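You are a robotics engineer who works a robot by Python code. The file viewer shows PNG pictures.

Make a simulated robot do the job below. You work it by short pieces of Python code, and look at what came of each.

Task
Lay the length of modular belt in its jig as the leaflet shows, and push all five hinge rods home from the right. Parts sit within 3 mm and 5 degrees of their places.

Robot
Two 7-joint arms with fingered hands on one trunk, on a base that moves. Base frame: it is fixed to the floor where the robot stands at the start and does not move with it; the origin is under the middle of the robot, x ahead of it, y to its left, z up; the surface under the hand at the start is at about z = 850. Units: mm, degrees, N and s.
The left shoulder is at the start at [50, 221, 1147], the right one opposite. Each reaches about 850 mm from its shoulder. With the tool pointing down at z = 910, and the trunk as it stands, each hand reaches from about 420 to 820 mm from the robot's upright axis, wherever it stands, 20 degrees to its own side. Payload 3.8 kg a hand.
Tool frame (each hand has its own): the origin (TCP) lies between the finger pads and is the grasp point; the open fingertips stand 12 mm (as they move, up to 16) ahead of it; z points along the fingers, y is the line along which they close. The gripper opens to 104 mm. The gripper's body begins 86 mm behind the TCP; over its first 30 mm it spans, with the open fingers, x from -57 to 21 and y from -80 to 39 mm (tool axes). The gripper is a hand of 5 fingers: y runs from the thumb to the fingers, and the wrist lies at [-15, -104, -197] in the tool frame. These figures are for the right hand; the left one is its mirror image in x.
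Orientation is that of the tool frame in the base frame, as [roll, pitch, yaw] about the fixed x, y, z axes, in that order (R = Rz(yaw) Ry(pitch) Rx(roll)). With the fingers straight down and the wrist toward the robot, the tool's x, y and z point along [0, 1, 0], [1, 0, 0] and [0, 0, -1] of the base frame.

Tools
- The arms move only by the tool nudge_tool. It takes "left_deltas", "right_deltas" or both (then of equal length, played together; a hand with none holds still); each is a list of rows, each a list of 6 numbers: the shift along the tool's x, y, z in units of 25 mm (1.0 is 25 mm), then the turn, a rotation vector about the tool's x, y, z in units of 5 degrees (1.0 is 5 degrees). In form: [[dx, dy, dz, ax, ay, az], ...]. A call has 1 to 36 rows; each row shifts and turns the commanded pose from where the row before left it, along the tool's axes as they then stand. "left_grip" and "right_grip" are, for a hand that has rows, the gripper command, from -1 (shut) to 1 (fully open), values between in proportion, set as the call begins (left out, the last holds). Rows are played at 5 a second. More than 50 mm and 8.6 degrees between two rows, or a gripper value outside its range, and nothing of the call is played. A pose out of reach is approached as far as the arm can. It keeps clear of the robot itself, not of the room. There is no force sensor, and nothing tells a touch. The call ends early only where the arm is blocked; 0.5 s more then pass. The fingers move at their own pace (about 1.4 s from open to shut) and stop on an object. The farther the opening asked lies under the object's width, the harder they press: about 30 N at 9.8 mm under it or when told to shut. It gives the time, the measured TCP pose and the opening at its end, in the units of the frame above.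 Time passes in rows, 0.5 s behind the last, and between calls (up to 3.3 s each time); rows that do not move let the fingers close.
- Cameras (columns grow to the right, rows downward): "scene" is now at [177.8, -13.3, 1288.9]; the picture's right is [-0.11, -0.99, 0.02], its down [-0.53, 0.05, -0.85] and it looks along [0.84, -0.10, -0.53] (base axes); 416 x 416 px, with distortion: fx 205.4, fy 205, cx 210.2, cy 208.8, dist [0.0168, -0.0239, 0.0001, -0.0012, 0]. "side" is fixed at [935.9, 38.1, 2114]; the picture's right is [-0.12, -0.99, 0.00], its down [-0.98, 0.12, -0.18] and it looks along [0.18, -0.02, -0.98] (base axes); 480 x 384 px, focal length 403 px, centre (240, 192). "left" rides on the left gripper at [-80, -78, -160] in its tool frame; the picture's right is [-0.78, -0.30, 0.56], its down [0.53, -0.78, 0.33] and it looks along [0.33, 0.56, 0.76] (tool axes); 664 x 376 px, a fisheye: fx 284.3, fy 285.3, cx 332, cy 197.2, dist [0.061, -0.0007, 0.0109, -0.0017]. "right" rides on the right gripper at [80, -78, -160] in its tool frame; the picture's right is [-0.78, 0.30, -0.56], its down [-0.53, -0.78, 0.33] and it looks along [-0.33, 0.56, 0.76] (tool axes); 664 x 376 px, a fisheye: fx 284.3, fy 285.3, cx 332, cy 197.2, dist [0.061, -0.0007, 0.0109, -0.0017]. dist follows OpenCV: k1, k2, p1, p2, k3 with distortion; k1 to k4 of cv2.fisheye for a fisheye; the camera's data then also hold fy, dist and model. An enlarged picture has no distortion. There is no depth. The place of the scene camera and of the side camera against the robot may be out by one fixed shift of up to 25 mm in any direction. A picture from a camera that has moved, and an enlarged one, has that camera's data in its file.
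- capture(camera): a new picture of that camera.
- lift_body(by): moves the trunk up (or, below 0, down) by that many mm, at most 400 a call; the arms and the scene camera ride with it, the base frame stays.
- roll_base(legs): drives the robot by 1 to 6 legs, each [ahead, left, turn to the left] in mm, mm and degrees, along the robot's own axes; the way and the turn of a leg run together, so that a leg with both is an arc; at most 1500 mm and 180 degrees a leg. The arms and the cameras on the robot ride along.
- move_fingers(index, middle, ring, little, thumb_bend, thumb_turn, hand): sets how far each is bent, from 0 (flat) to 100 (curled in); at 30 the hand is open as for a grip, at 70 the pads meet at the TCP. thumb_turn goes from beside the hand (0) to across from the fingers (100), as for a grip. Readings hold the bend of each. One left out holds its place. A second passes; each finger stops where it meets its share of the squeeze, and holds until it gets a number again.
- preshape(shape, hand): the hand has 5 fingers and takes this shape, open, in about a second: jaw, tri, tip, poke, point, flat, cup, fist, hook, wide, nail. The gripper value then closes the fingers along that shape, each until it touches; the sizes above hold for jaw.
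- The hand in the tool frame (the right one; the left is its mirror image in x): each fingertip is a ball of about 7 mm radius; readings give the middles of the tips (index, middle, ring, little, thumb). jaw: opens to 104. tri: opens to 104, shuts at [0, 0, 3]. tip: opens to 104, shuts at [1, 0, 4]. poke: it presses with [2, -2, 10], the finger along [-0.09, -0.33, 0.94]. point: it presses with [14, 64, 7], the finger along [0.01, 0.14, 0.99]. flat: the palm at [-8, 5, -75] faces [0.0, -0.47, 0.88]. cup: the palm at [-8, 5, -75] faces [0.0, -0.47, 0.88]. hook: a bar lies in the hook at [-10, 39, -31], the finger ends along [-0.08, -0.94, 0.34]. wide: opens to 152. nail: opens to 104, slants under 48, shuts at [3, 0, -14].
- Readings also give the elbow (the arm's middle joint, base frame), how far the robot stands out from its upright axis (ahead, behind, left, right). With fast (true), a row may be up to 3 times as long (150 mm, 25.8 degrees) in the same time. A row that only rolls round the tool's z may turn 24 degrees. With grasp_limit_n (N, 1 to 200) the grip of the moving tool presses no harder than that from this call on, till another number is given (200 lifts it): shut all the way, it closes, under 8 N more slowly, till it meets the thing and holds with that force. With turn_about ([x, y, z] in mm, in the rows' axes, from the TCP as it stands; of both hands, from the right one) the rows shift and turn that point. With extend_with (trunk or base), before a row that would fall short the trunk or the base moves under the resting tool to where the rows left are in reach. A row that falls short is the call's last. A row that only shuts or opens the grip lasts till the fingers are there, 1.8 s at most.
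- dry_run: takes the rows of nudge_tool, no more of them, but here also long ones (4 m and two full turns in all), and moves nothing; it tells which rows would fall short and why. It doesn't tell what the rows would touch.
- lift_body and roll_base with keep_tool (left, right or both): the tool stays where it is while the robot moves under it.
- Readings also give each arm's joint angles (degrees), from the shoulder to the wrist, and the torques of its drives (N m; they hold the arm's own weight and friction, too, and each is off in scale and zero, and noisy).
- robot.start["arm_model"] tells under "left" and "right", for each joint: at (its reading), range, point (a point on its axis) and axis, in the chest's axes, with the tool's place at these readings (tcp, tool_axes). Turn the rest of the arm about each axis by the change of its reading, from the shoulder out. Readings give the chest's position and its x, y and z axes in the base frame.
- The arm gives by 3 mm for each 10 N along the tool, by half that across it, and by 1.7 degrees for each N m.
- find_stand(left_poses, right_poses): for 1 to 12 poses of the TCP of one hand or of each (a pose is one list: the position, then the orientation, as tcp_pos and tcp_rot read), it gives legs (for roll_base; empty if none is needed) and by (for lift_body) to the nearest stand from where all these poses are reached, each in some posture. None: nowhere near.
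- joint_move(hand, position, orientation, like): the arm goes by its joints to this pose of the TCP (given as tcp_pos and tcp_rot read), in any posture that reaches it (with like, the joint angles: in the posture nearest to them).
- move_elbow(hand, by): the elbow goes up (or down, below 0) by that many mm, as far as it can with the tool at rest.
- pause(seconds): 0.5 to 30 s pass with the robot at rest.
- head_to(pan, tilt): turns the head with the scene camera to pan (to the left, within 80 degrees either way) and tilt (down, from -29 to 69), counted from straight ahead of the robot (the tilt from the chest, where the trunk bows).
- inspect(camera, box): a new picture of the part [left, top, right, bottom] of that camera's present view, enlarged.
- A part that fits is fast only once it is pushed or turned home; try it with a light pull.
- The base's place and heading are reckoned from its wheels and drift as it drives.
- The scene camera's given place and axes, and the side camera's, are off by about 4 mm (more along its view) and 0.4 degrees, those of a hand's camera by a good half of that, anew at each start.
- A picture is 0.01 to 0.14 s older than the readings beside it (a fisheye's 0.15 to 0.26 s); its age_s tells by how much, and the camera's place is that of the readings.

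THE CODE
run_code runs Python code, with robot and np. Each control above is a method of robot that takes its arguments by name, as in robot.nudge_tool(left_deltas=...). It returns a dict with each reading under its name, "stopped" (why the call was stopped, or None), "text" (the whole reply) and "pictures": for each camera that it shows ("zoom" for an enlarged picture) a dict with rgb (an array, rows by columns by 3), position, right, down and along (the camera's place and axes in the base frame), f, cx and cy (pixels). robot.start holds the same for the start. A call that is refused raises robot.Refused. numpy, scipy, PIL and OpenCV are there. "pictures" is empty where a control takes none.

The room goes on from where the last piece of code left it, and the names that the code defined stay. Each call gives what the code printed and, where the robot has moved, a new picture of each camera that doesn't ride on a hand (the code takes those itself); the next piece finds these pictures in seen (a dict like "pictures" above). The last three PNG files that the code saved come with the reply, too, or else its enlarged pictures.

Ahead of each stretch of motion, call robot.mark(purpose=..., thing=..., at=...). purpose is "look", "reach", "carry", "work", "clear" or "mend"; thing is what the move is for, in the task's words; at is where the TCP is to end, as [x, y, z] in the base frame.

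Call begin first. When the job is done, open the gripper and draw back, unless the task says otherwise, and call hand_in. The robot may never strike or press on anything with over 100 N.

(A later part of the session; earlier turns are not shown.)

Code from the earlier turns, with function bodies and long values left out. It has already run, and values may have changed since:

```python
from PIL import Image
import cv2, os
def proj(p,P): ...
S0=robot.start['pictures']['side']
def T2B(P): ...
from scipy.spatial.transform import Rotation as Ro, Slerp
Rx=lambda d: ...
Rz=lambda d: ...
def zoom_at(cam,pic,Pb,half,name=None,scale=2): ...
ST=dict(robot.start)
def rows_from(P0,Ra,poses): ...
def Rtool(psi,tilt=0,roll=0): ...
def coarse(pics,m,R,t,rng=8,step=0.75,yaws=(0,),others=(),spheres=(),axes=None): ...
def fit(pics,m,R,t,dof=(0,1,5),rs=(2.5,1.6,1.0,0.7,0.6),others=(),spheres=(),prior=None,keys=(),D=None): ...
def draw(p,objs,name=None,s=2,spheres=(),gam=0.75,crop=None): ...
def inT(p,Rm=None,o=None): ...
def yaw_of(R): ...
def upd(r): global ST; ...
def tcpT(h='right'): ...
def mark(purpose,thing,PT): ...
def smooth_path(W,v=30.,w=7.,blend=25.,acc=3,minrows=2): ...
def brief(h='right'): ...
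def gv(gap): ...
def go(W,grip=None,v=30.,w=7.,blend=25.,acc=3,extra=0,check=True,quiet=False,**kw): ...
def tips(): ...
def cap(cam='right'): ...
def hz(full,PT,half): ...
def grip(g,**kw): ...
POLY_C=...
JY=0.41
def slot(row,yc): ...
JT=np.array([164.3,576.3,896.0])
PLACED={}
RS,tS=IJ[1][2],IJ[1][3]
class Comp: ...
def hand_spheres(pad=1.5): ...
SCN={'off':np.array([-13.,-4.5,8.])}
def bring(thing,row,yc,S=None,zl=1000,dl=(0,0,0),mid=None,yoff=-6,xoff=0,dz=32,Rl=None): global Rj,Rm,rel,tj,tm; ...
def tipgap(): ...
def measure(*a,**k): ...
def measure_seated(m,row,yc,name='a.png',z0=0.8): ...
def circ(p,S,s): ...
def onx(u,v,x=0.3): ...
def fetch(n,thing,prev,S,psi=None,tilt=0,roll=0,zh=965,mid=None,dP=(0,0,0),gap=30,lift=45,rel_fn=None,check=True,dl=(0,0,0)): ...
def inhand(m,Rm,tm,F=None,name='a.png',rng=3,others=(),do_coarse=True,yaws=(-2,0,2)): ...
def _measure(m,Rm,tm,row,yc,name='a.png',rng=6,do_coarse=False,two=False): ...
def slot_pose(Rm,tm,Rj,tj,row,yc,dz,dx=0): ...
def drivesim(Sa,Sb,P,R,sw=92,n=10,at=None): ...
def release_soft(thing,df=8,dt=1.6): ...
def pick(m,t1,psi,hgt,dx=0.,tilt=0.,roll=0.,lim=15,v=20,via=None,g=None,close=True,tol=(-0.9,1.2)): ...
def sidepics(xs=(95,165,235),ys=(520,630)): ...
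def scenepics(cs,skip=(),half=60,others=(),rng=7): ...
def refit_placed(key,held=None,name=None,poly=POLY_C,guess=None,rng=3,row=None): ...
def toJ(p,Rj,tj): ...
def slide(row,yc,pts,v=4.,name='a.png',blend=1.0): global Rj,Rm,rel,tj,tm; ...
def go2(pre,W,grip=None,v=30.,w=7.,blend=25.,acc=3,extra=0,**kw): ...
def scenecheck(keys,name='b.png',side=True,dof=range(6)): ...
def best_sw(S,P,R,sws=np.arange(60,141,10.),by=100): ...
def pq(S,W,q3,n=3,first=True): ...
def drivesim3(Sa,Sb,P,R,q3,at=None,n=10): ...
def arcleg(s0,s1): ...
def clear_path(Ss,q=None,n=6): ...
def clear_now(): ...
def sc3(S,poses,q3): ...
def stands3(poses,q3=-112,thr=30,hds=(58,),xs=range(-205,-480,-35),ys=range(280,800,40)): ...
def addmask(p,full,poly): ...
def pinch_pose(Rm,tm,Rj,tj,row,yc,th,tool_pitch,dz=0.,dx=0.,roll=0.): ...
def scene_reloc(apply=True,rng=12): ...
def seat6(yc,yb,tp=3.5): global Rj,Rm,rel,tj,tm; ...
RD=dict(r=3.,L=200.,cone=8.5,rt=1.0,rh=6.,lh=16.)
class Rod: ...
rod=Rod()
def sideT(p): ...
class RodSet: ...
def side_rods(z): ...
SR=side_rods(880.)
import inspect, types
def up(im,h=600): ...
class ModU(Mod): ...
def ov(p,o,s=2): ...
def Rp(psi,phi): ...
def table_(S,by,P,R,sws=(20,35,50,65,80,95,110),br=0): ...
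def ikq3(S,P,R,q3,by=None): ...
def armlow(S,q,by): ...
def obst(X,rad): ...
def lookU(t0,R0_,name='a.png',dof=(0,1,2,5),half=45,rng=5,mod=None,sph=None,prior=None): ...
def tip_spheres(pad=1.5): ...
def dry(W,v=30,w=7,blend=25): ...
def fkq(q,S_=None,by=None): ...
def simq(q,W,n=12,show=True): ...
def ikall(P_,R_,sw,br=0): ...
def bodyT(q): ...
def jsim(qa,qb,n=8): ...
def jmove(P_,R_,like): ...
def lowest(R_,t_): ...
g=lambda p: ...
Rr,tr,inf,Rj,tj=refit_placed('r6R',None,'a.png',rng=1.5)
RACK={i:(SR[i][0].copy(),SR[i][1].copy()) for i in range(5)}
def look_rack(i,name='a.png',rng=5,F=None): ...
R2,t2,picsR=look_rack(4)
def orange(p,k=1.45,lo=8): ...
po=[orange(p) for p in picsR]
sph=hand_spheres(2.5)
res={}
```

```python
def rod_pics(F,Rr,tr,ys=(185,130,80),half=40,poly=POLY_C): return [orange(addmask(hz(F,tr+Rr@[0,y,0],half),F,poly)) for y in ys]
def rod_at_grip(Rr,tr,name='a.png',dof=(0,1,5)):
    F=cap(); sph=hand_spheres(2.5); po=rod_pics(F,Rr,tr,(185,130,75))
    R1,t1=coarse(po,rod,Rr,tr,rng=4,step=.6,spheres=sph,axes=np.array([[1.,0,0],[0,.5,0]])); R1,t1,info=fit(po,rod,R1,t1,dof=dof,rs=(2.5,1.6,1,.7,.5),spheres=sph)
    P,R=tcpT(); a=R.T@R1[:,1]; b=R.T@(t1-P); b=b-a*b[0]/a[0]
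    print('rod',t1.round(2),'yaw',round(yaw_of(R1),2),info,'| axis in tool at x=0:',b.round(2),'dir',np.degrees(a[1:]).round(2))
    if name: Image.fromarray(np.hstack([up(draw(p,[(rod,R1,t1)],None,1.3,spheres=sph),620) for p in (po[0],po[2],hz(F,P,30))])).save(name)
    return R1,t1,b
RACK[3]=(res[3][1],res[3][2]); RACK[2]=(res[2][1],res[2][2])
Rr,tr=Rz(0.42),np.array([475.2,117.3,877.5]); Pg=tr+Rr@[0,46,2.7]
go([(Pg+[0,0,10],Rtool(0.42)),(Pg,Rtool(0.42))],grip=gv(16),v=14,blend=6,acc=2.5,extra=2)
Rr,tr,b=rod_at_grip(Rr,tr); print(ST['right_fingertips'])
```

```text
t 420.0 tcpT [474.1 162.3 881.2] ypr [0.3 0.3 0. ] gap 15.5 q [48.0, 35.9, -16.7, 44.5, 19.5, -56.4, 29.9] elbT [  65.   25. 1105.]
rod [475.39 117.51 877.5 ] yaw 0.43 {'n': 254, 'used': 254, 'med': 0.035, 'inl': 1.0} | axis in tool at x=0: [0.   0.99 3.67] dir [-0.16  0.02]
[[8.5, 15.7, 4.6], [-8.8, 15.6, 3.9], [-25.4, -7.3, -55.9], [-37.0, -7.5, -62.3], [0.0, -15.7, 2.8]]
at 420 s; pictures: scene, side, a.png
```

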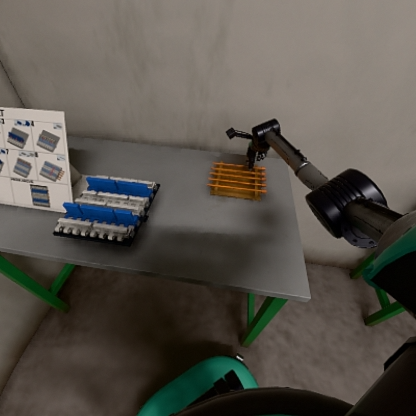

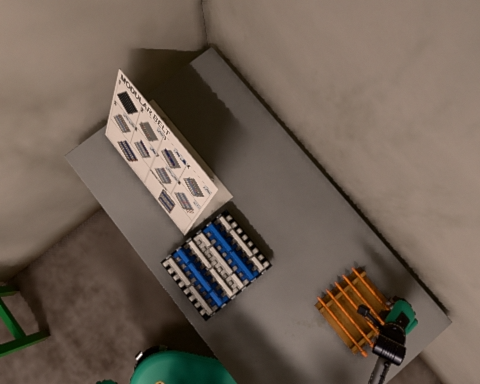

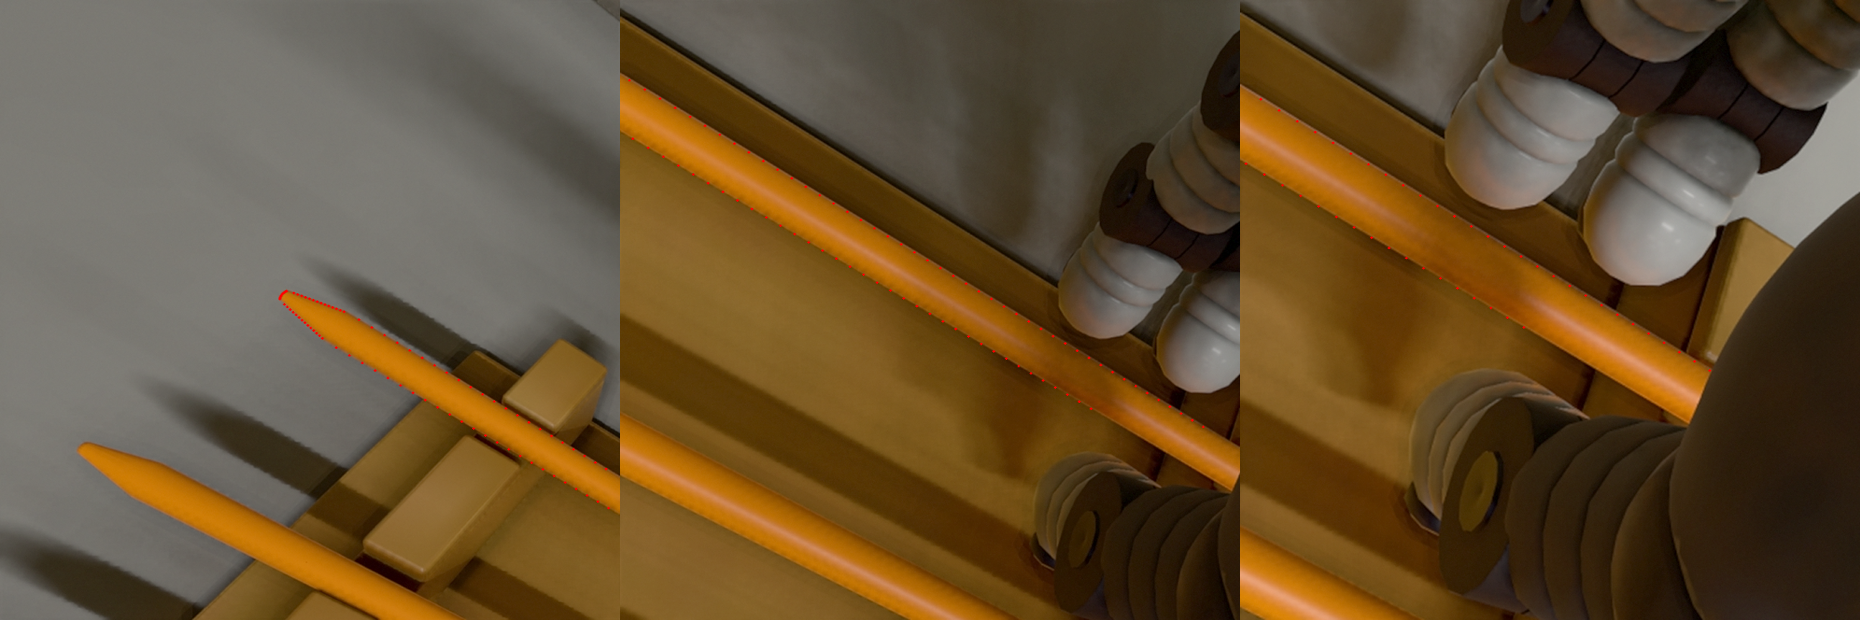

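```python
grip(-1,grasp_limit_n=12); print(tipgap())
Rr,tr,b=rod_at_grip(Rr,tr)
```

```text
gap 2.0 [[9.3, 7.5, 3.9], [-9.5, 7.5, 4.3]] [-0.5, -8.9, 2.5] [70.0, 70.0, 96.0, 97.0, 69.0, 100.0] t 421.1
16.4
rod [472.1  117.32 877.5 ] yaw 0.3 {'n': 237, 'used': 237, 'med': 0.028, 'inl': 0.96} | axis in tool at x=0: [ 0.   -1.9   3.48] dir [-0.02  0.02]
at 421 s; pictures: scene, side, a.png
```

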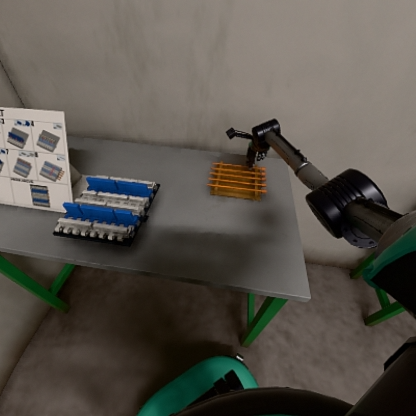

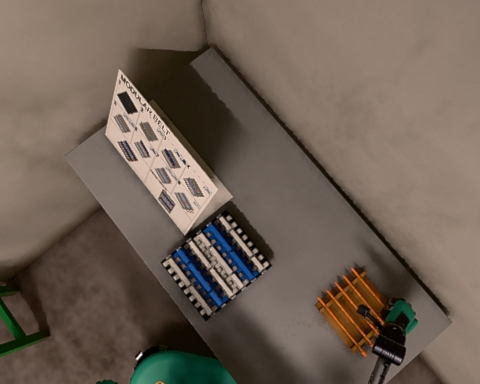

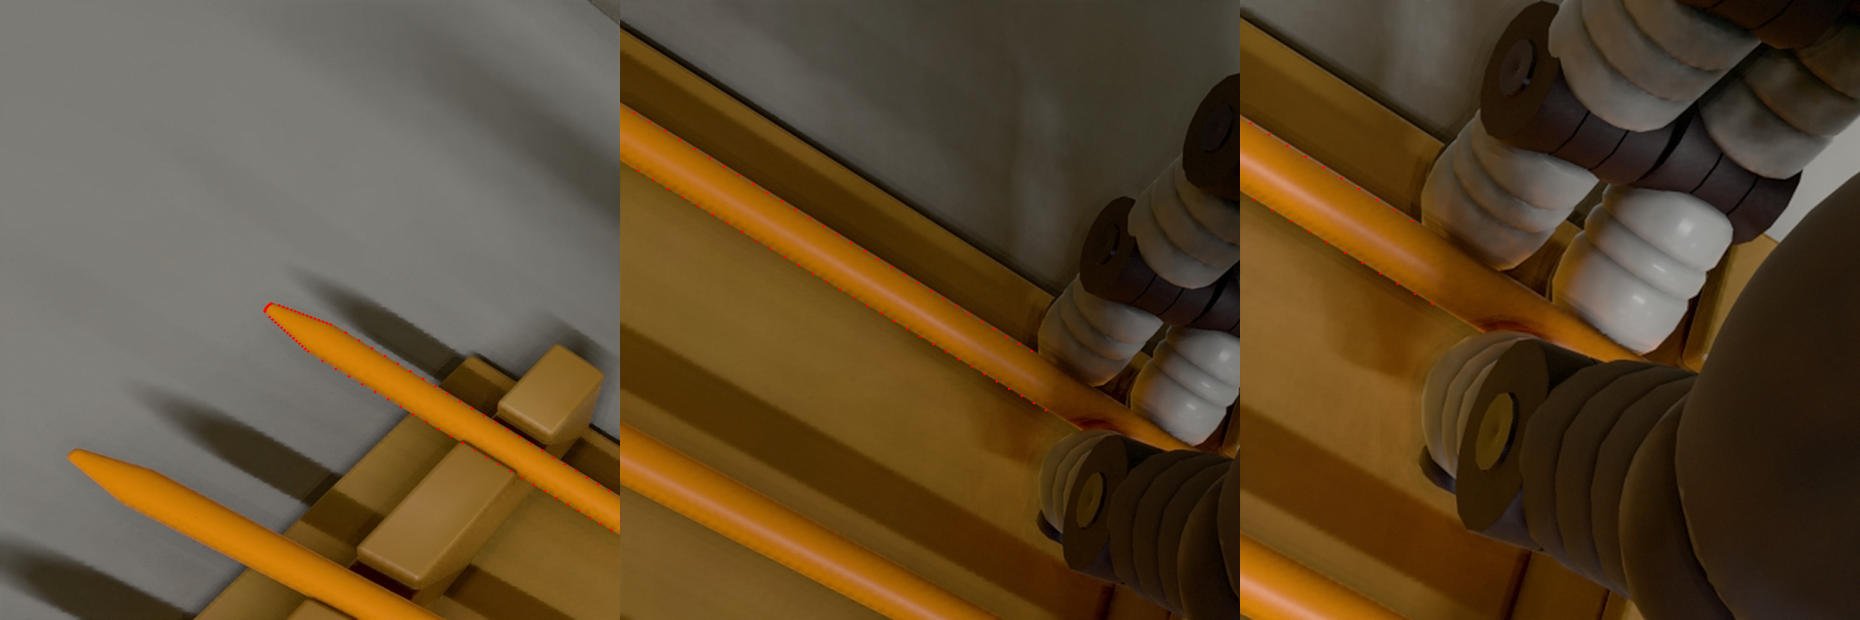

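```python
Fs=cap('scene'); P,R=tcpT(); o=SCN['off']; print(o)
p1=hz(Fs,P+o+[0,0,3],30); F=cap(); p2=hz(F,P+[0,0,-3],20)
def ovt(p,oo,s=2.2):
    im=(255*(p['rgb']/255.)**0.6).astype(np.uint8); im=cv2.resize(im,None,fx=s,fy=s,interpolation=cv2.INTER_CUBIC)
    for q in tips()[[0,1,4]]:
        uv=proj(p,q+oo)[0]*s; d=(q+oo-p['position'])@p['along']; cv2.circle(im,(int(uv[0]),int(uv[1])),int(7*p['f']/d*s),(255,255,0),1)
    for y in range(10,80,4):
        uv=proj(p,tr+Rr@[0,y,0]+oo)[0]*s; cv2.circle(im,(int(uv[0]),int(uv[1])),2,(0,0,255),-1)
    return im
Image.fromarray(np.hstack([up(ovt(p1,o),900),up(ovt(p2,0*o),900)])).save('a.png')
```

```text
[-12.76  -4.49   7.74]
at 421 s; pictures: a.png
```

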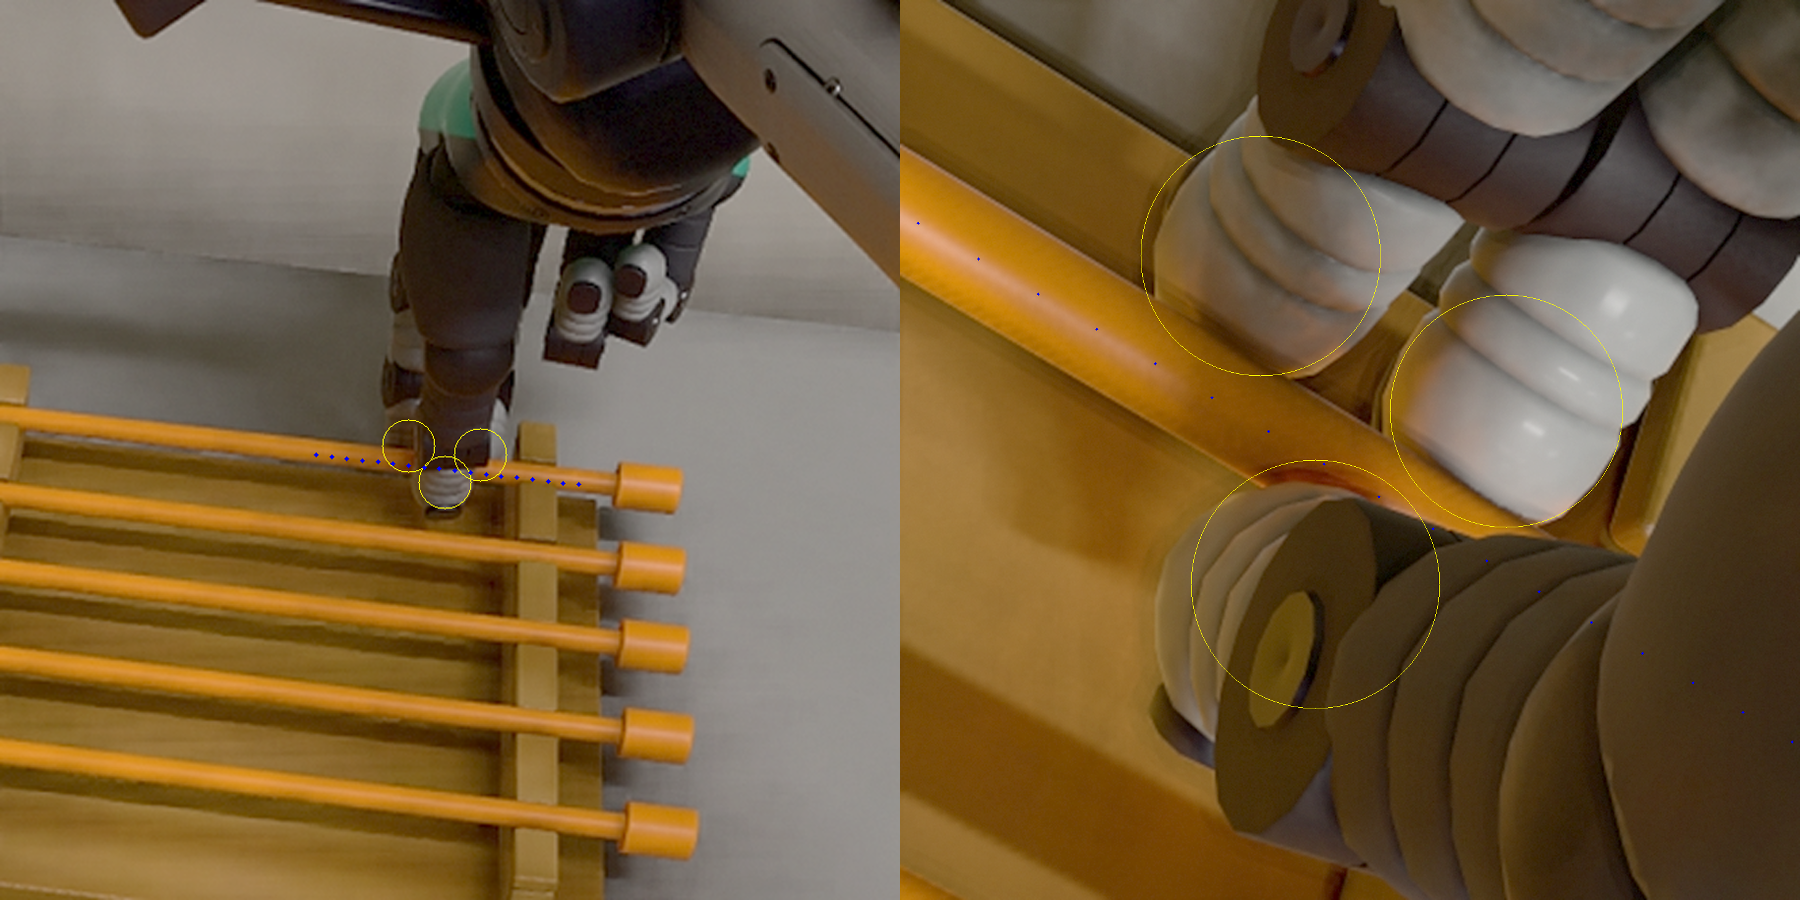

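```python
P,R=tcpT(); Rq,tq=R.T@Rr,R.T@(tr-P)      # rod in the tool frame
def hole(k): 
    tr_=PLACED['r%dR'%k][2]; return np.array([tr_[0]+19.2,-99.5,7.1])
def rod_pose(k,ytip,Rj_,tj_,dx=0.,dz=0.,yaw=0.,pitch=0.,Rt=None):
    "TCP pose that puts the held rod on hinge k's axis, its tip at jig y=ytip"
    Rt=tcpT()[1] if Rt is None else Rt; a=Rt@Rq[:,1]; d=Rj_@Rz(yaw)@Rx(pitch)@[0,1,0]; c=np.cross(a,d); s=np.linalg.norm(c)
    Rn=(Ro.from_rotvec(c/s*np.arcsin(s)).as_matrix() if s>1e-9 else np.eye(3))@Rt
    h=hole(k); tipw=tj_+Rj_@[h[0]+dx,ytip,h[2]+dz]
    return tipw-Rn@(tq+Rq@[0,RD['L'],0]),Rn
def side_view(cs,Rj_,tj_):
    out=[]
    for c in cs:
        p=dict(inT(zoom_at('side',S0,T2B(c),32))); A=Rj_@RS.T; p['position']=tj_+A@(p['position']-tS)
        for k_ in ('right','down','along'): p[k_]=A@p[k_]
        out.append(p)
    return out
def measure_rod(k,name='a.png',rng=6,rrng=7,side=True):
    global Rq,tq,Rj,tj
    F=cap(); P,R=tcpT(); Rr,tr=R@Rq,R@tq+P; held=[(rod,Rr,tr)]; h=hole(k); sph=hand_spheres(2.5); Cm=Comp(list(PLACED.values())+HOME)
    xs=np.clip([h[0]-45,h[0],h[0]+45],-85,85)
    pj=[addmask(hz(F,JT+Rz(JY)@[x,-85,10],40),F,POLY_C) for x in xs]+[addmask(hz(F,JT+Rz(JY)@[xs[1],-30,20],45),F,POLY_C)]
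    Rj,tj=coarse(pj,Cm,Rz(JY),JT.copy(),rng=rng,step=.8,others=held,spheres=sph); Rj,tj,info=fit(pj,Cm,Rj,tj,dof=(0,1,2,5),rs=(3,2,1.2,.8,.6),others=held,spheres=sph)
    oth=[(Cm,Rj,tj)]; ytip=(Rj.T@(tr+Rr@[0,RD['L'],0]-tj))[1]; yv=min(185,RD['L']-(ytip+99.5)-15)
    ph=rod_pics(F,Rr,tr,[y for y in (yv,yv-55,75) if y>=60] or [60])
    R1,t1=coarse(ph,rod,Rr,tr,rng=1.5,step=.7,yaws=np.arange(-rrng,rrng+.1,1)*0.4,others=oth,spheres=sph,axes=np.array([[3.,0,0],[0,1,0]]))
    R1,t1,i1=fit(ph,rod,R1,t1,dof=(0,1,5),rs=(3,2,1.2,.7),others=oth,spheres=sph)
    Fs=cap('scene'); o=SCN['off']; so=[(c+o,r) for c,r in sph]; ho=[(rod,R1,t1+o)]
    ps=[hz(Fs,c+o,55) for c in (tj+Rj@[h[0],-108,7],slot(1.3,-60),slot(5.5,-60),slot(3.5,20))]
    Ra,ta=coarse(ps,Cm,Rj,tj+o,rng=4,step=.8,others=ho,spheres=so); Ra,ta,i2=fit(ps,Cm,Ra,ta,dof=(0,1,2,5),rs=(3,2,1.2,.8,.6),others=ho,spheres=so)
    if i2['inl']>0.5: SCN['off']=ta-tj
    qs=[]
    for q in (ps[0],hz(Fs,t1+R1@[0,95,0]+o,55),hz(Fs,t1+R1@[0,5,0]+o,55)):
        q=orange(q,lo=12); D=Rj@Ra.T; q['position']=D@(q['position']-ta)+tj
        for k_ in ('right','down','along'): q[k_]=D@q[k_]
        qs.append(q)
    sv=[orange(p,lo=15) for p in side_view([t1+R1@[0,yv,0],t1+R1@[0,5,0]],Rj,tj)] if side else []
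    R2,t2,i3=fit(ph+qs,rod,R1,t1,dof=(0,1,2,3,5),rs=(5,3.5,2.2,1.4,1,.7),others=oth,spheres=sph)
    def rep(tag,R_,t_,inf):
        a=Rj.T@R_[:,1]; b=Rj.T@(t_-tj); tip=b+a*RD['L']; at=b+a*(h[1]-b[1])/a[1]
        print('  %s: tip y %.1f | at the face dx %.2f dz %.2f | yaw %.2f pitch %.2f | head gap %.2f'%(tag,tip[1],at[0]-h[0],at[2]-h[2],-np.degrees(a[0]),np.degrees(a[2]),h[1]-b[1]),inf)
    print('jig',(tj-JT).round(2),round(yaw_of(Rj)-JY,2),info['inl'],'scene',i2['inl']); rep('hand only',R1,t1,i1); rep('hand+scene',R2,t2,i3)
    if side:
        R3,t3,i4=fit(sv,rod,R2,t2,dof=(0,1,5),rs=(2,1.4,1,.7),others=oth,spheres=sph); rep('side (xy)',R3,t3,i4)
    Rq,tq=R.T@R2,R.T@(t2-P); a=Rq[:,1]; print('  in tool at x=0',(tq-a*tq[0]/a[0]).round(2),'dir',np.degrees(a[1:]).round(2),'head at x %.1f'%tq[0])
    if name:
        pv=addmask(hz(F,tj+Rj@[h[0],-106,7],24),F,POLY_C); ob=[(Cm,Rj,tj),(rod,R2,t2)]
        Image.fromarray(np.hstack([up(draw(p,ob,None,1.6,gam=.6,spheres=sph),620) for p in [pv,qs[0]]+sv[:1]])).save(name)
    return R2,t2
HOME=[]
print([len(a) for a in [Comp(list(PLACED.values())).prims()[0]]])
Pp,Rp_=rod_pose(5,-113,Rz(JY),JT,dz=1.5,Rt=Rtool(0.4)); mark('carry','hinge rod (rear hinge)',Pp+[0,135,0]); print(Pp)
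go([(P+[0,0,28],R),(Pp+[25,-28,6],Rp_),(Pp,Rp_)],v=28,blend=14,acc=3,extra=3); print(tipgap())
R2,t2=measure_rod(5)
```

```text
[172]
[244.07 310.49 908.08]
t 424.7 tcpT [244.1 308.9 906.5] ypr [ 0.6 -0.4  0.1] gap 2.0 q [25.6, 30.6, -25.2, 99.8, 4.2, -90.1, 61.8] elbT [  -3.    1. 1031.]
15.65
jig [-0.24 -0.05  0.47] 0.02 0.51 scene 0.62
  hand only: tip y -116.8 | at the face dx -6.82 dz -0.43 | yaw 2.89 pitch 0.05 | head gap 215.33 {'n': 232, 'used': 232, 'med': 0.18, 'inl': 1.0}
  hand+scene: tip y -114.6 | at the face dx -4.21 dz -6.22 | yaw 1.90 pitch -2.17 | head gap 213.11 {'n': 639, 'used': 636, 'med': 0.148, 'inl': 0.68}
  side (xy): tip y -115.2 | at the face dx -4.53 dz -6.25 | yaw 2.19 pitch -2.17 | head gap 213.70 {'n': 218, 'used': 218, 'med': 0.169, 'inl': 0.67}
  in tool at x=0 [ 0.   -0.71  2.75] dir [-1.77  2.22] head at x -44.7
at 425 s; pictures: scene, side
```

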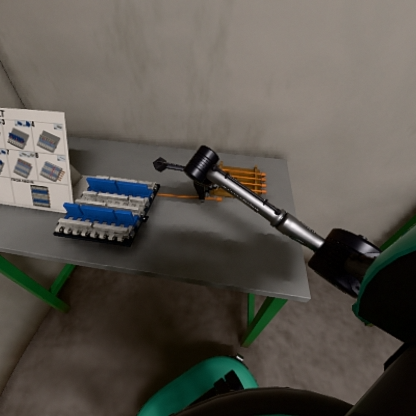

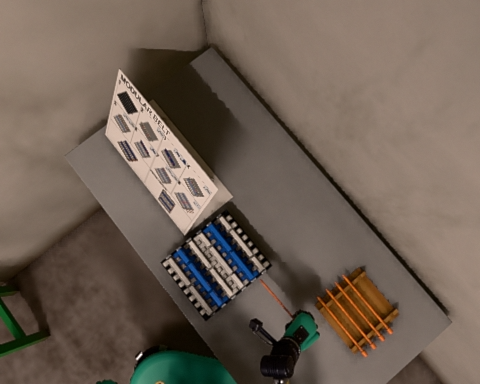

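```python
im=np.array(Image.open('a.png')); print(im.shape); Image.fromarray(cv2.resize(im,None,fx=0.95,fy=0.95)).save('b.png')
R2,t2=measure_rod(5,name=None,rrng=2)
```

```text
(620, 2015, 3)
jig [-0.23 -0.05  0.46] 0.02 0.52 scene 0.66
  hand only: tip y -114.6 | at the face dx -4.22 dz -6.21 | yaw 1.89 pitch -2.17 | head gap 213.11 {'n': 233, 'used': 233, 'med': 0.121, 'inl': 1.0}
  hand+scene: tip y -114.9 | at the face dx -4.41 dz -5.84 | yaw 1.98 pitch -2.01 | head gap 213.47 {'n': 623, 'used': 620, 'med': 0.167, 'inl': 0.7}
  side (xy): tip y -115.2 | at the face dx -4.51 dz -5.85 | yaw 2.18 pitch -2.01 | head gap 213.72 {'n': 216, 'used': 216, 'med': 0.167, 'inl': 0.66}
  in tool at x=0 [ 0.   -0.66  2.86] dir [-1.86  2.06] head at x -45.1
at 425 s; pictures: b.png
```

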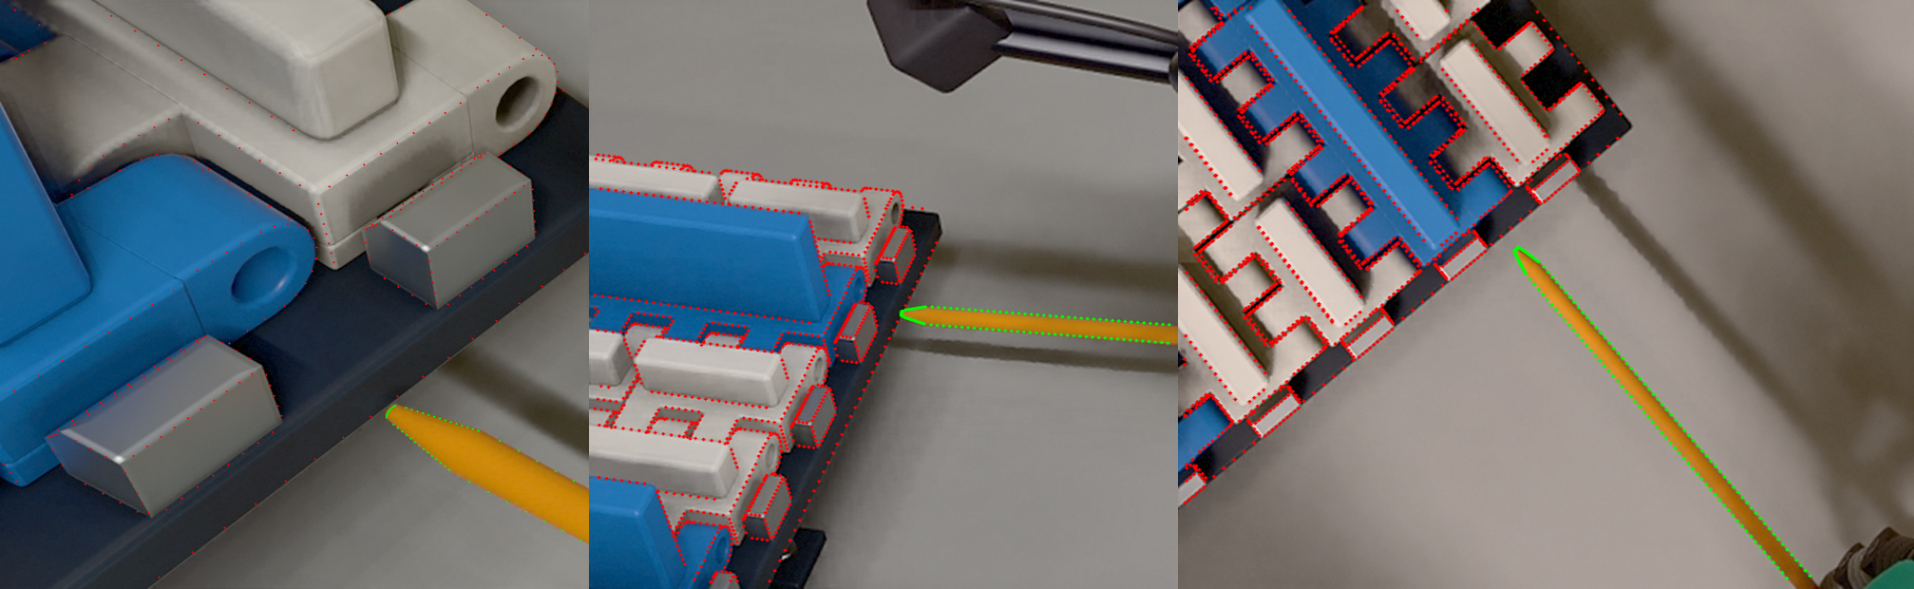

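```python
src=inspect.getsource(measure_rod).replace("up(draw(p,ob,None,1.6,gam=.6,spheres=sph),620) for p in [pv,qs[0]]+sv[:1]]","up(ring(p,draw(p,ob,None,1.6,gam=.6,spheres=sph),k),600) for p in [pv,qs[0]]+sv[:1]]")
def ring(p,im,k,s=1.6):
    h=hole(k)
    for a in np.arange(0,6.28,0.3):
        uv=proj(p,tj+Rj@(h+3.4*np.array([np.cos(a),0,np.sin(a)])))[0]*s; cv2.circle(im,(int(uv[0]),int(uv[1])),1,(255,255,0),-1)
    return im
import linecache; linecache.cache['mr1']=(len(src),None,src.splitlines(True),'mr1'); exec(compile(src,'mr1','exec'))
Pp,Rp_=rod_pose(5,-103.5,Rj,tj,dz=0.3); P,R=tcpT()
Pq,_=rod_pose(5,-112,Rj,tj,dz=0.3)
go([(Pq,Rp_),(Pp,Rp_)],v=7,w=2,blend=2,acc=1.6,extra=3)
R2,t2=measure_rod(5,rng=2,rrng=3)
```

```text
t 426.2 tcpT [243.5 321.2 906.5] ypr [-1.3 -0.5  1.9] gap 2.7 q [26.4, 28.8, -25.4, 98.7, 2.9, -89.9, 63.9] elbT [  -5.   11. 1028.]
jig [0.42 0.62 0.4 ] -0.18 0.56 scene 0.66
  hand only: tip y -100.4 | at the face dx 3.22 dz -0.33 | yaw -0.76 pitch -0.16 | head gap 199.14 {'n': 236, 'used': 236, 'med': 0.066, 'inl': 1.0}
  hand+scene: tip y -103.1 | at the face dx 0.50 dz 5.38 | yaw 0.20 pitch 1.80 | head gap 201.82 {'n': 635, 'used': 632, 'med': 0.166, 'inl': 0.71}
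  side (xy): tip y -102.6 | at the face dx 0.54 dz 5.36 | yaw 0.33 pitch 1.80 | head gap 201.33 {'n': 206, 'used': 206, 'med': 0.202, 'inl': 0.64}
  in tool at x=0 [ 0.   -0.74  2.49] dir [-1.76  0.1 ] head at x -45.3
at 426 s; pictures: scene, side, a.png
```

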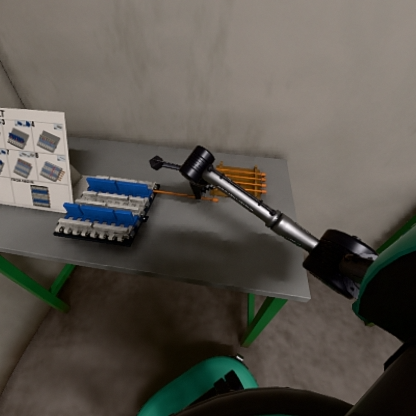

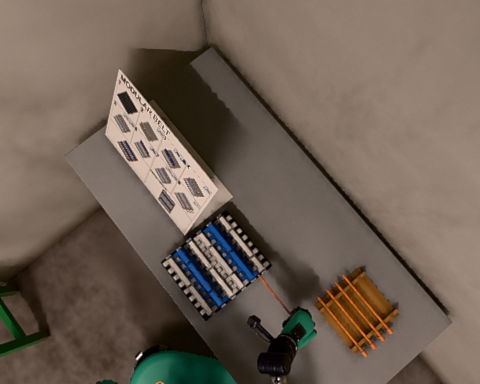

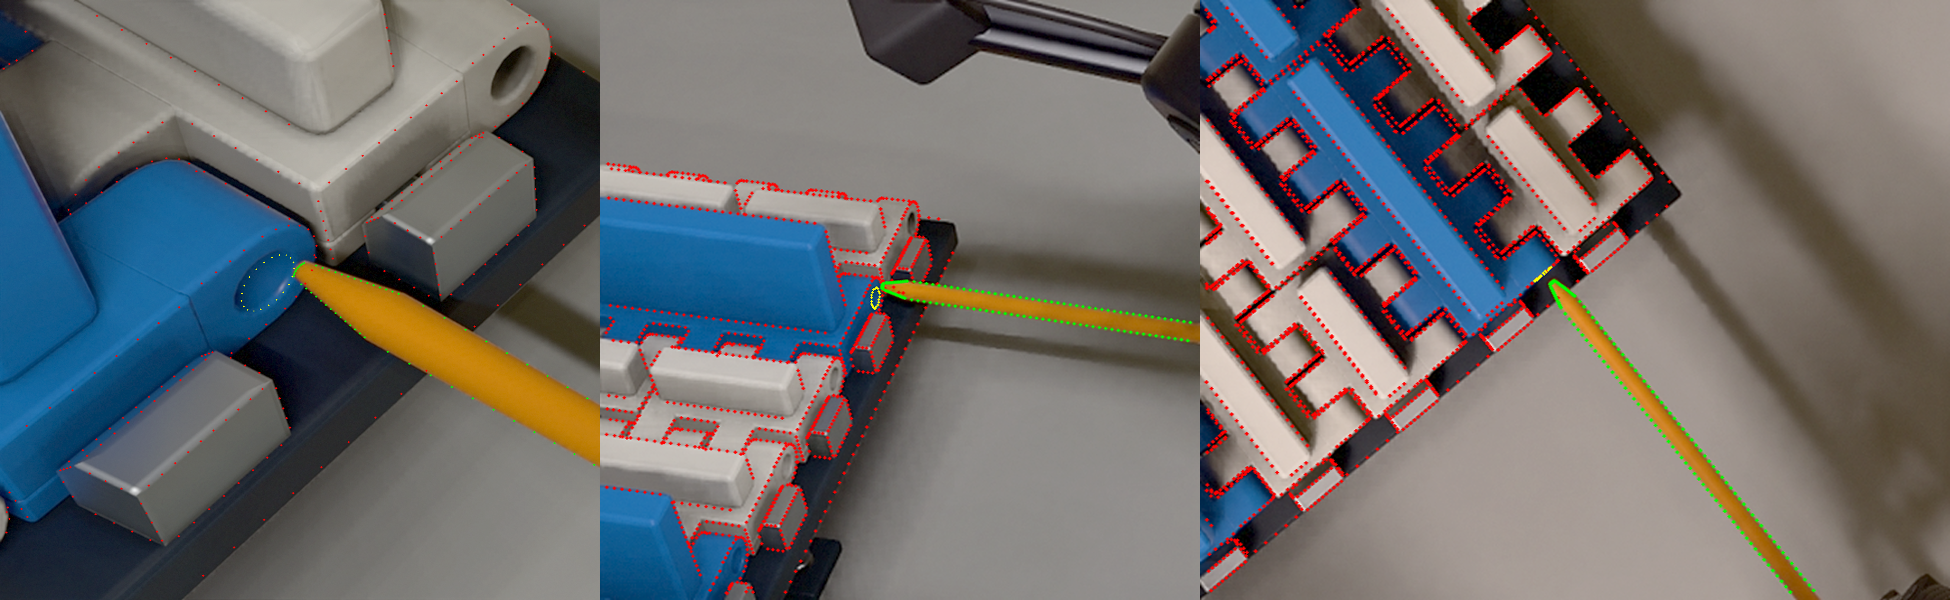

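```python
print(ST['right_fingertips'],ST['right_bend'])
Pp,Rp_=rod_pose(5,-102,Rj,tj,dz=-0.1,dx=-0.1)
go([(Pp,Rp_)],v=7,w=2,acc=1.6,extra=2)
print(ST['right_fingertips'],ST['right_bend'])
R2,t2=measure_rod(5,rng=2,rrng=3)
```

```text
[[7.9, 6.5, 3.8], [-9.3, 6.3, 2.1], [-24.7, -4.5, -66.2], [-36.2, -5.7, -70.8], [-0.5, -8.9, 2.5]] [70.0, 70.0, 100.0, 100.0, 69.0, 100.0]
t 427.1 tcpT [242.1 321.7 905.7] ypr [-1.8 -0.4  0.1] gap 2.7 q [27.6, 28.0, -26.5, 97.5, 2.0, -91.6, 63.6] elbT [  -3.   21. 1030.]
[[7.9, 6.5, 3.8], [-9.3, 6.3, 2.1], [-24.7, -4.5, -66.2], [-36.2, -5.7, -70.8], [-0.5, -8.9, 2.5]] [70.0, 70.0, 100.0, 100.0, 69.0, 100.0]
jig [ 2.04  1.02 -1.6 ] -0.57 0.57 scene 0.65
  hand only: tip y -102.4 | at the face dx -0.63 dz 1.52 | yaw 0.14 pitch -0.06 | head gap 201.19 {'n': 235, 'used': 235, 'med': 0.122, 'inl': 1.0}
  hand+scene: tip y -102.2 | at the face dx -0.31 dz 0.81 | yaw 0.66 pitch 1.07 | head gap 200.94 {'n': 651, 'used': 647, 'med': 0.146, 'inl': 0.7}
  side (xy): tip y -102.6 | at the face dx 0.86 dz 0.82 | yaw -0.13 pitch 1.07 | head gap 201.32 {'n': 207, 'used': 207, 'med': 0.22, 'inl': 0.62}
  in tool at x=0 [0.   0.95 6.28] dir [-2.25 -1.03] head at x -45.0
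at 427 s; pictures: scene, side, a.png
```

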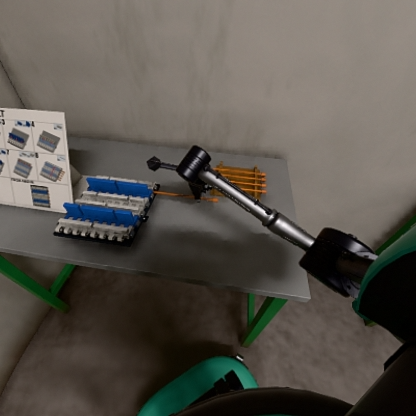

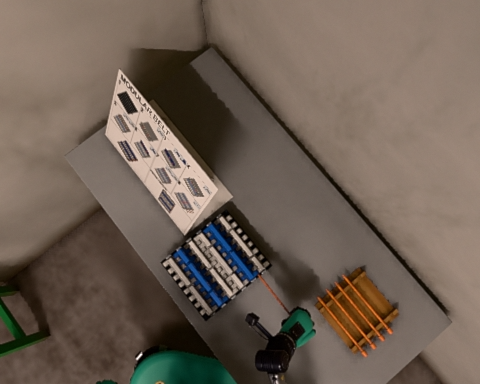

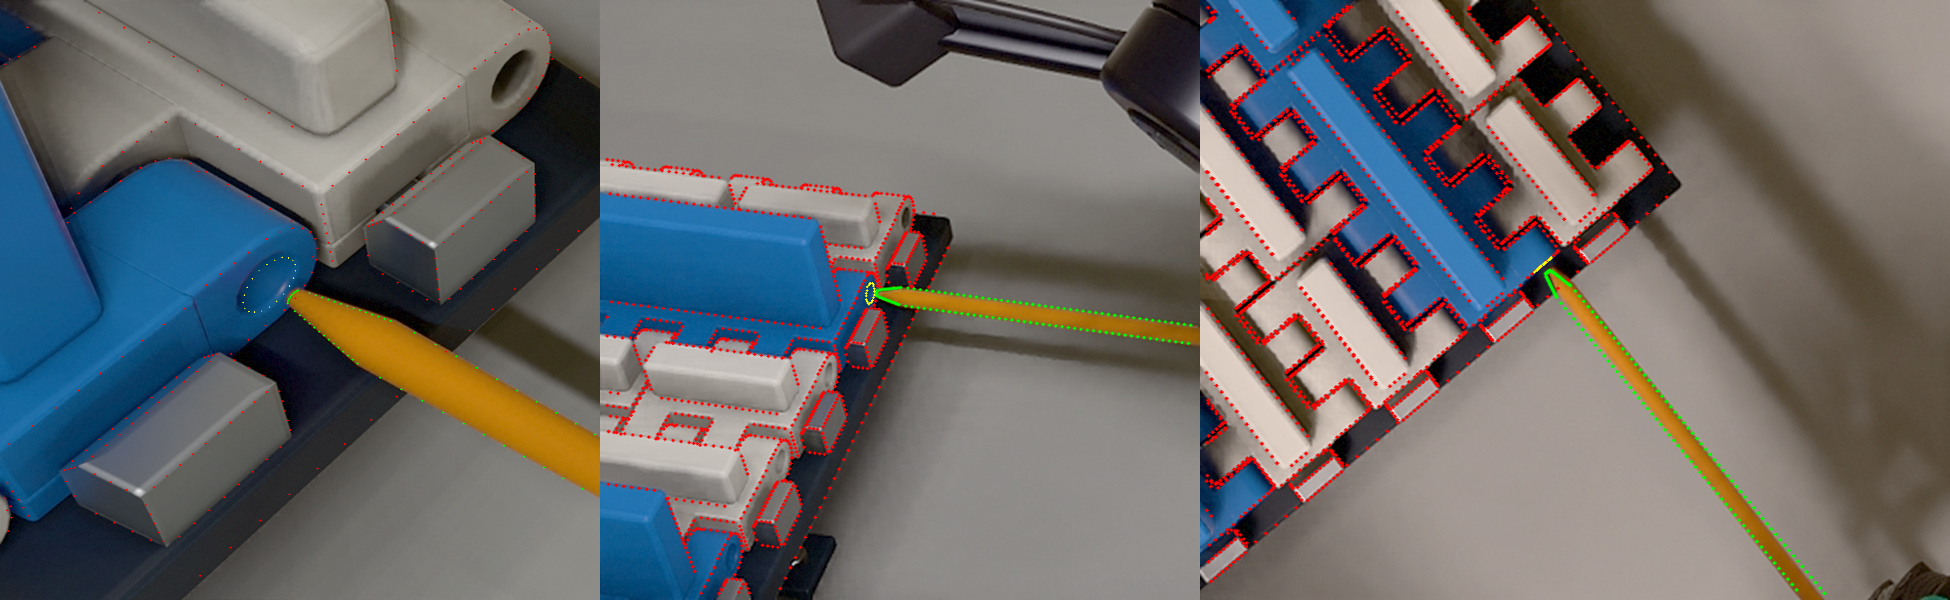

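```python
def measure_rod(k,name='a.png',rng=5,rrng=7,inside=False):
    global Rq,tq,Rj,tj,RM
    F=cap(); P,R=tcpT(); Rr,tr=R@Rq,R@tq+P; held=[(rod,Rr,tr)]; h=hole(k); sph=hand_spheres(2.5); Cm=Comp(list(PLACED.values())+HOME)
    xs=np.clip([h[0]-65,h[0],h[0]+65],-90,90)
    pj=[addmask(hz(F,JT+Rz(JY)@[x,-85,10],42),F,POLY_C) for x in xs]+[addmask(hz(F,JT+Rz(JY)@[x,y,20],50),F,POLY_C) for x,y in ((xs[0],-10),(xs[2],-10),(xs[1],55))]
    Rj,tj=coarse(pj[:3],Cm,Rz(JY),JT.copy(),rng=rng,step=.8,others=held,spheres=sph); Rj,tj,info=fit(pj,Cm,Rj,tj,dof=(0,1,2,5),rs=(3,2,1.2),others=held,spheres=sph)
    Rj,tj,info=fit(pj,Cm,Rj,tj,dof=range(6),rs=(1.2,.9,.7,.6),others=held,spheres=sph)
    oth=[(Cm,Rj,tj)]; ytip=(Rj.T@(tr+Rr@[0,RD['L'],0]-tj))[1]; yv=min(185,RD['L']-(ytip+99.5)-15)
    ph=rod_pics(F,Rr,tr,[y for y in (yv,yv-55,75) if y>=60] or [60])
    R1,t1=coarse(ph,rod,Rr,tr,rng=1.5,step=.7,yaws=np.arange(-rrng,rrng+.1,1)*0.4,others=oth,spheres=sph,axes=np.array([[3.,0,0],[0,1,0]]))
    R1,t1,i1=fit(ph,rod,R1,t1,dof=(0,1,5),rs=(3,2,1.2,.7),others=oth,spheres=sph)
    Fs=cap('scene'); o=SCN['off']; so=[(c+o,r) for c,r in sph]; ho=[(rod,R1,t1+o)]
    ps=[hz(Fs,c+o,55) for c in (tj+Rj@[h[0],-108,7],slot(1.3,-60),slot(5.5,-60),slot(3.5,20),slot(1.3,60))]
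    Ra,ta=coarse(ps,Cm,Rz(JY),JT+o,rng=4,step=.8,others=ho,spheres=so); Ra,ta,i2=fit(ps,Cm,Ra,ta,dof=(0,1,2,5),rs=(3,2,1.2,.8,.6),others=ho,spheres=so)
    if i2['inl']>0.5: SCN['off']=ta-JT
    qs=[]
    for q in (ps[0],hz(Fs,t1+R1@[0,95,0]+o,55),hz(Fs,t1+R1@[0,5,0]+o,55)):
        q=orange(q,lo=12); D=Rj@Ra.T; q['position']=D@(q['position']-ta)+tj
        for k_ in ('right','down','along'): q[k_]=D@q[k_]
        qs.append(q)
    sv=[orange(p,lo=15) for p in side_view([t1+R1@[0,yv,0],t1+R1@[0,5,0]],Rj,tj)]
    R2,t2,i3=fit(ph+qs,rod,R1,t1,dof=(0,1,2,3,5),rs=(5,3.5,2.2,1.4,1,.7),others=oth,spheres=sph)
    R3,t3,i4=fit(ph+qs+sv,rod,R2,t2,dof=(0,1,2,3,5),rs=(2,1.4,1,.8),others=oth,spheres=sph)
    R4,t4,i5=fit(qs+sv,rod,R3,t3,dof=(0,1,2,3,5),rs=(2,1.4,1,.8),others=oth,spheres=sph)
    def rep(tag,R_,t_,inf):
        a=Rj.T@R_[:,1]; b=Rj.T@(t_-tj); tip=b+a*RD['L']; at=b+a*(h[1]-b[1])/a[1]
        print('  %s: tip y %.1f | at the face dx %.2f dz %.2f | yaw %.2f pitch %.2f | head gap %.2f'%(tag,tip[1],at[0]-h[0],at[2]-h[2],-np.degrees(a[0]),np.degrees(a[2]),h[1]-b[1]),inf.get('inl'))
        return dict(tip=tip[1],dx=at[0]-h[0],dz=at[2]-h[2],yaw=-np.degrees(a[0]),pitch=np.degrees(a[2]),gap=h[1]-b[1])
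    print('jig',(tj-JT).round(2),(Ro.from_matrix(Rj).as_euler('ZYX',degrees=True)-[JY,0,0]).round(2),info['inl'],'scene',i2['inl'],(ta-JT).round(1))
    rep('hand+scene',R2,t2,i3); rep('side+scene',R4,t4,i5); RM=rep('all three ',R3,t3,i4)
    Rq,tq=R.T@R3,R.T@(t3-P); a=Rq[:,1]; print('  in tool at x=0',(tq-a*tq[0]/a[0]).round(2),'dir',np.degrees(a[1:]).round(2),'head at x %.1f'%tq[0],'| tips',ST['right_fingertips'][0],ST['right_fingertips'][1],ST['right_fingertips'][4])
    if name:
        pv=addmask(hz(F,tj+Rj@[h[0],-106,7],24),F,POLY_C); ob=[(Cm,Rj,tj),(rod,R3,t3)]
        Image.fromarray(np.hstack([up(ring(p,draw(p,ob,None,1.6,gam=.6,spheres=sph),k),600) for p in [pv,qs[0]]+sv[:1]])).save(name)
    return R3,t3
R2,t2=measure_rod(5,rng=3,rrng=3)
```

```text
jig [ 1.79  0.73 -1.61] [-0.51  0.14 -0.3 ] 0.56 scene 0.66 [-12.5  -4.7   8.6]
  hand+scene: tip y -102.1 | at the face dx -0.31 dz 0.75 | yaw 0.24 pitch 0.54 | head gap 200.87 0.69
  side+scene: tip y -102.5 | at the face dx 0.97 dz -0.79 | yaw -0.21 pitch 0.00 | head gap 201.34 0.56
  all three : tip y -102.2 | at the face dx 0.78 dz -1.23 | yaw -0.08 pitch 0.12 | head gap 201.05 0.6
  in tool at x=0 [0.   0.03 4.59] dir [-1.57  0.22] head at x -45.3 | tips [7.9, 6.5, 3.8] [-9.3, 6.3, 2.1] [-0.5, -8.9, 2.5]
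at 427 s; pictures: a.png
```

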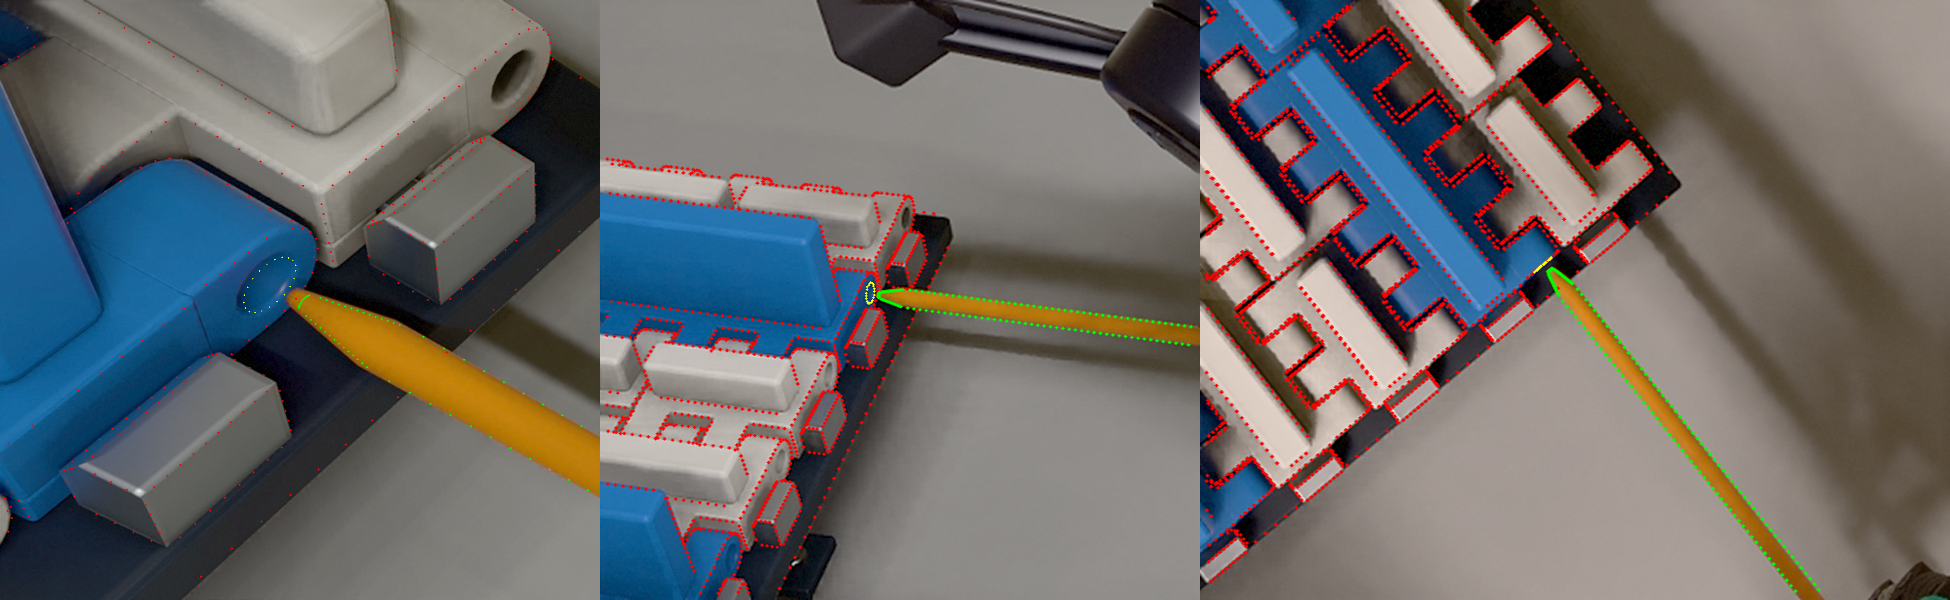

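```python
def axial(d,v=12,acc=2,extra=2,off=(0,0,0),**kw):
    "straight stroke along the hinge axis (as last seen by the hand camera)"
    P,R=tcpT(); ps=smooth_path([(P,R),(P+R@(AX@(np.array([0,d,0.])+off)),R)],v=v,acc=acc)
    r=upd(robot.nudge_tool(right_deltas=rows_from(P,R,ps)+[[0.]*6]*extra,**kw)); print(r.get('stopped')); brief(); P2,_=tcpT(); print('  moved (jig axes)',(Rz(JY).T@(P2-P)).round(1),'torques',ST['right_joint torques']); return r
P,R=tcpT(); AX=R.T@Rj
mark('work','hinge rod (rear hinge)',P+[0,125,0]); print(ST['right_joint torques'])
axial(35,v=7,acc=2)
R2,t2=measure_rod(5,rng=3,rrng=3)
```

```text
[10.25, 0.9, 3.73, 4.39, -0.94, 0.07, 0.07]
None
t 429.0 tcpT [242.2 357.  905.2] ypr [-1.8 -0.4  0.1] gap 2.7 q [32.3, 23.2, -29.2, 91.6, -0.4, -91.7, 64.2] elbT [   0.   53. 1031.]
  moved (jig axes) [ 0.4 35.3 -0.5] torques [10.3, 0.37, 3.62, 4.87, -0.85, 0.18, 0.05]
Traceback (most recent call last):
  File "code233", line 21, in measure_rod
    sv=[orange(p,lo=15) for p in side_view([t1+R1@[0,yv,0],t1+R1@[0,5,0]],Rj,tj)]
                                 ~~~~~~~~~^^^^^^^^^^^^^^^^^^^^^^^^^^^^^^^^^^^^^^
  File "code229", line 13, in side_view
    p=dict(inT(zoom_at('side',S0,T2B(c),32))); A=Rj_@RS.T; p['position']=tj_+A@(p['position']-tS)
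               ~~~~~~~^^^^^^^^^^^^^^^^^^^^^
  File "code10", line 6, in zoom_at
    return zoom(cam,[float(round(x)) for x in b],name,scale)
  File "code1", line 13, in zoom
    r=robot.inspect(camera=cam,box=box)
Refused: 7676.0 is not a number from 0 to 480
at 429 s; pictures: scene, side, 2550_zoom.png, 2551_zoom.png, 2552_zoom.png
```

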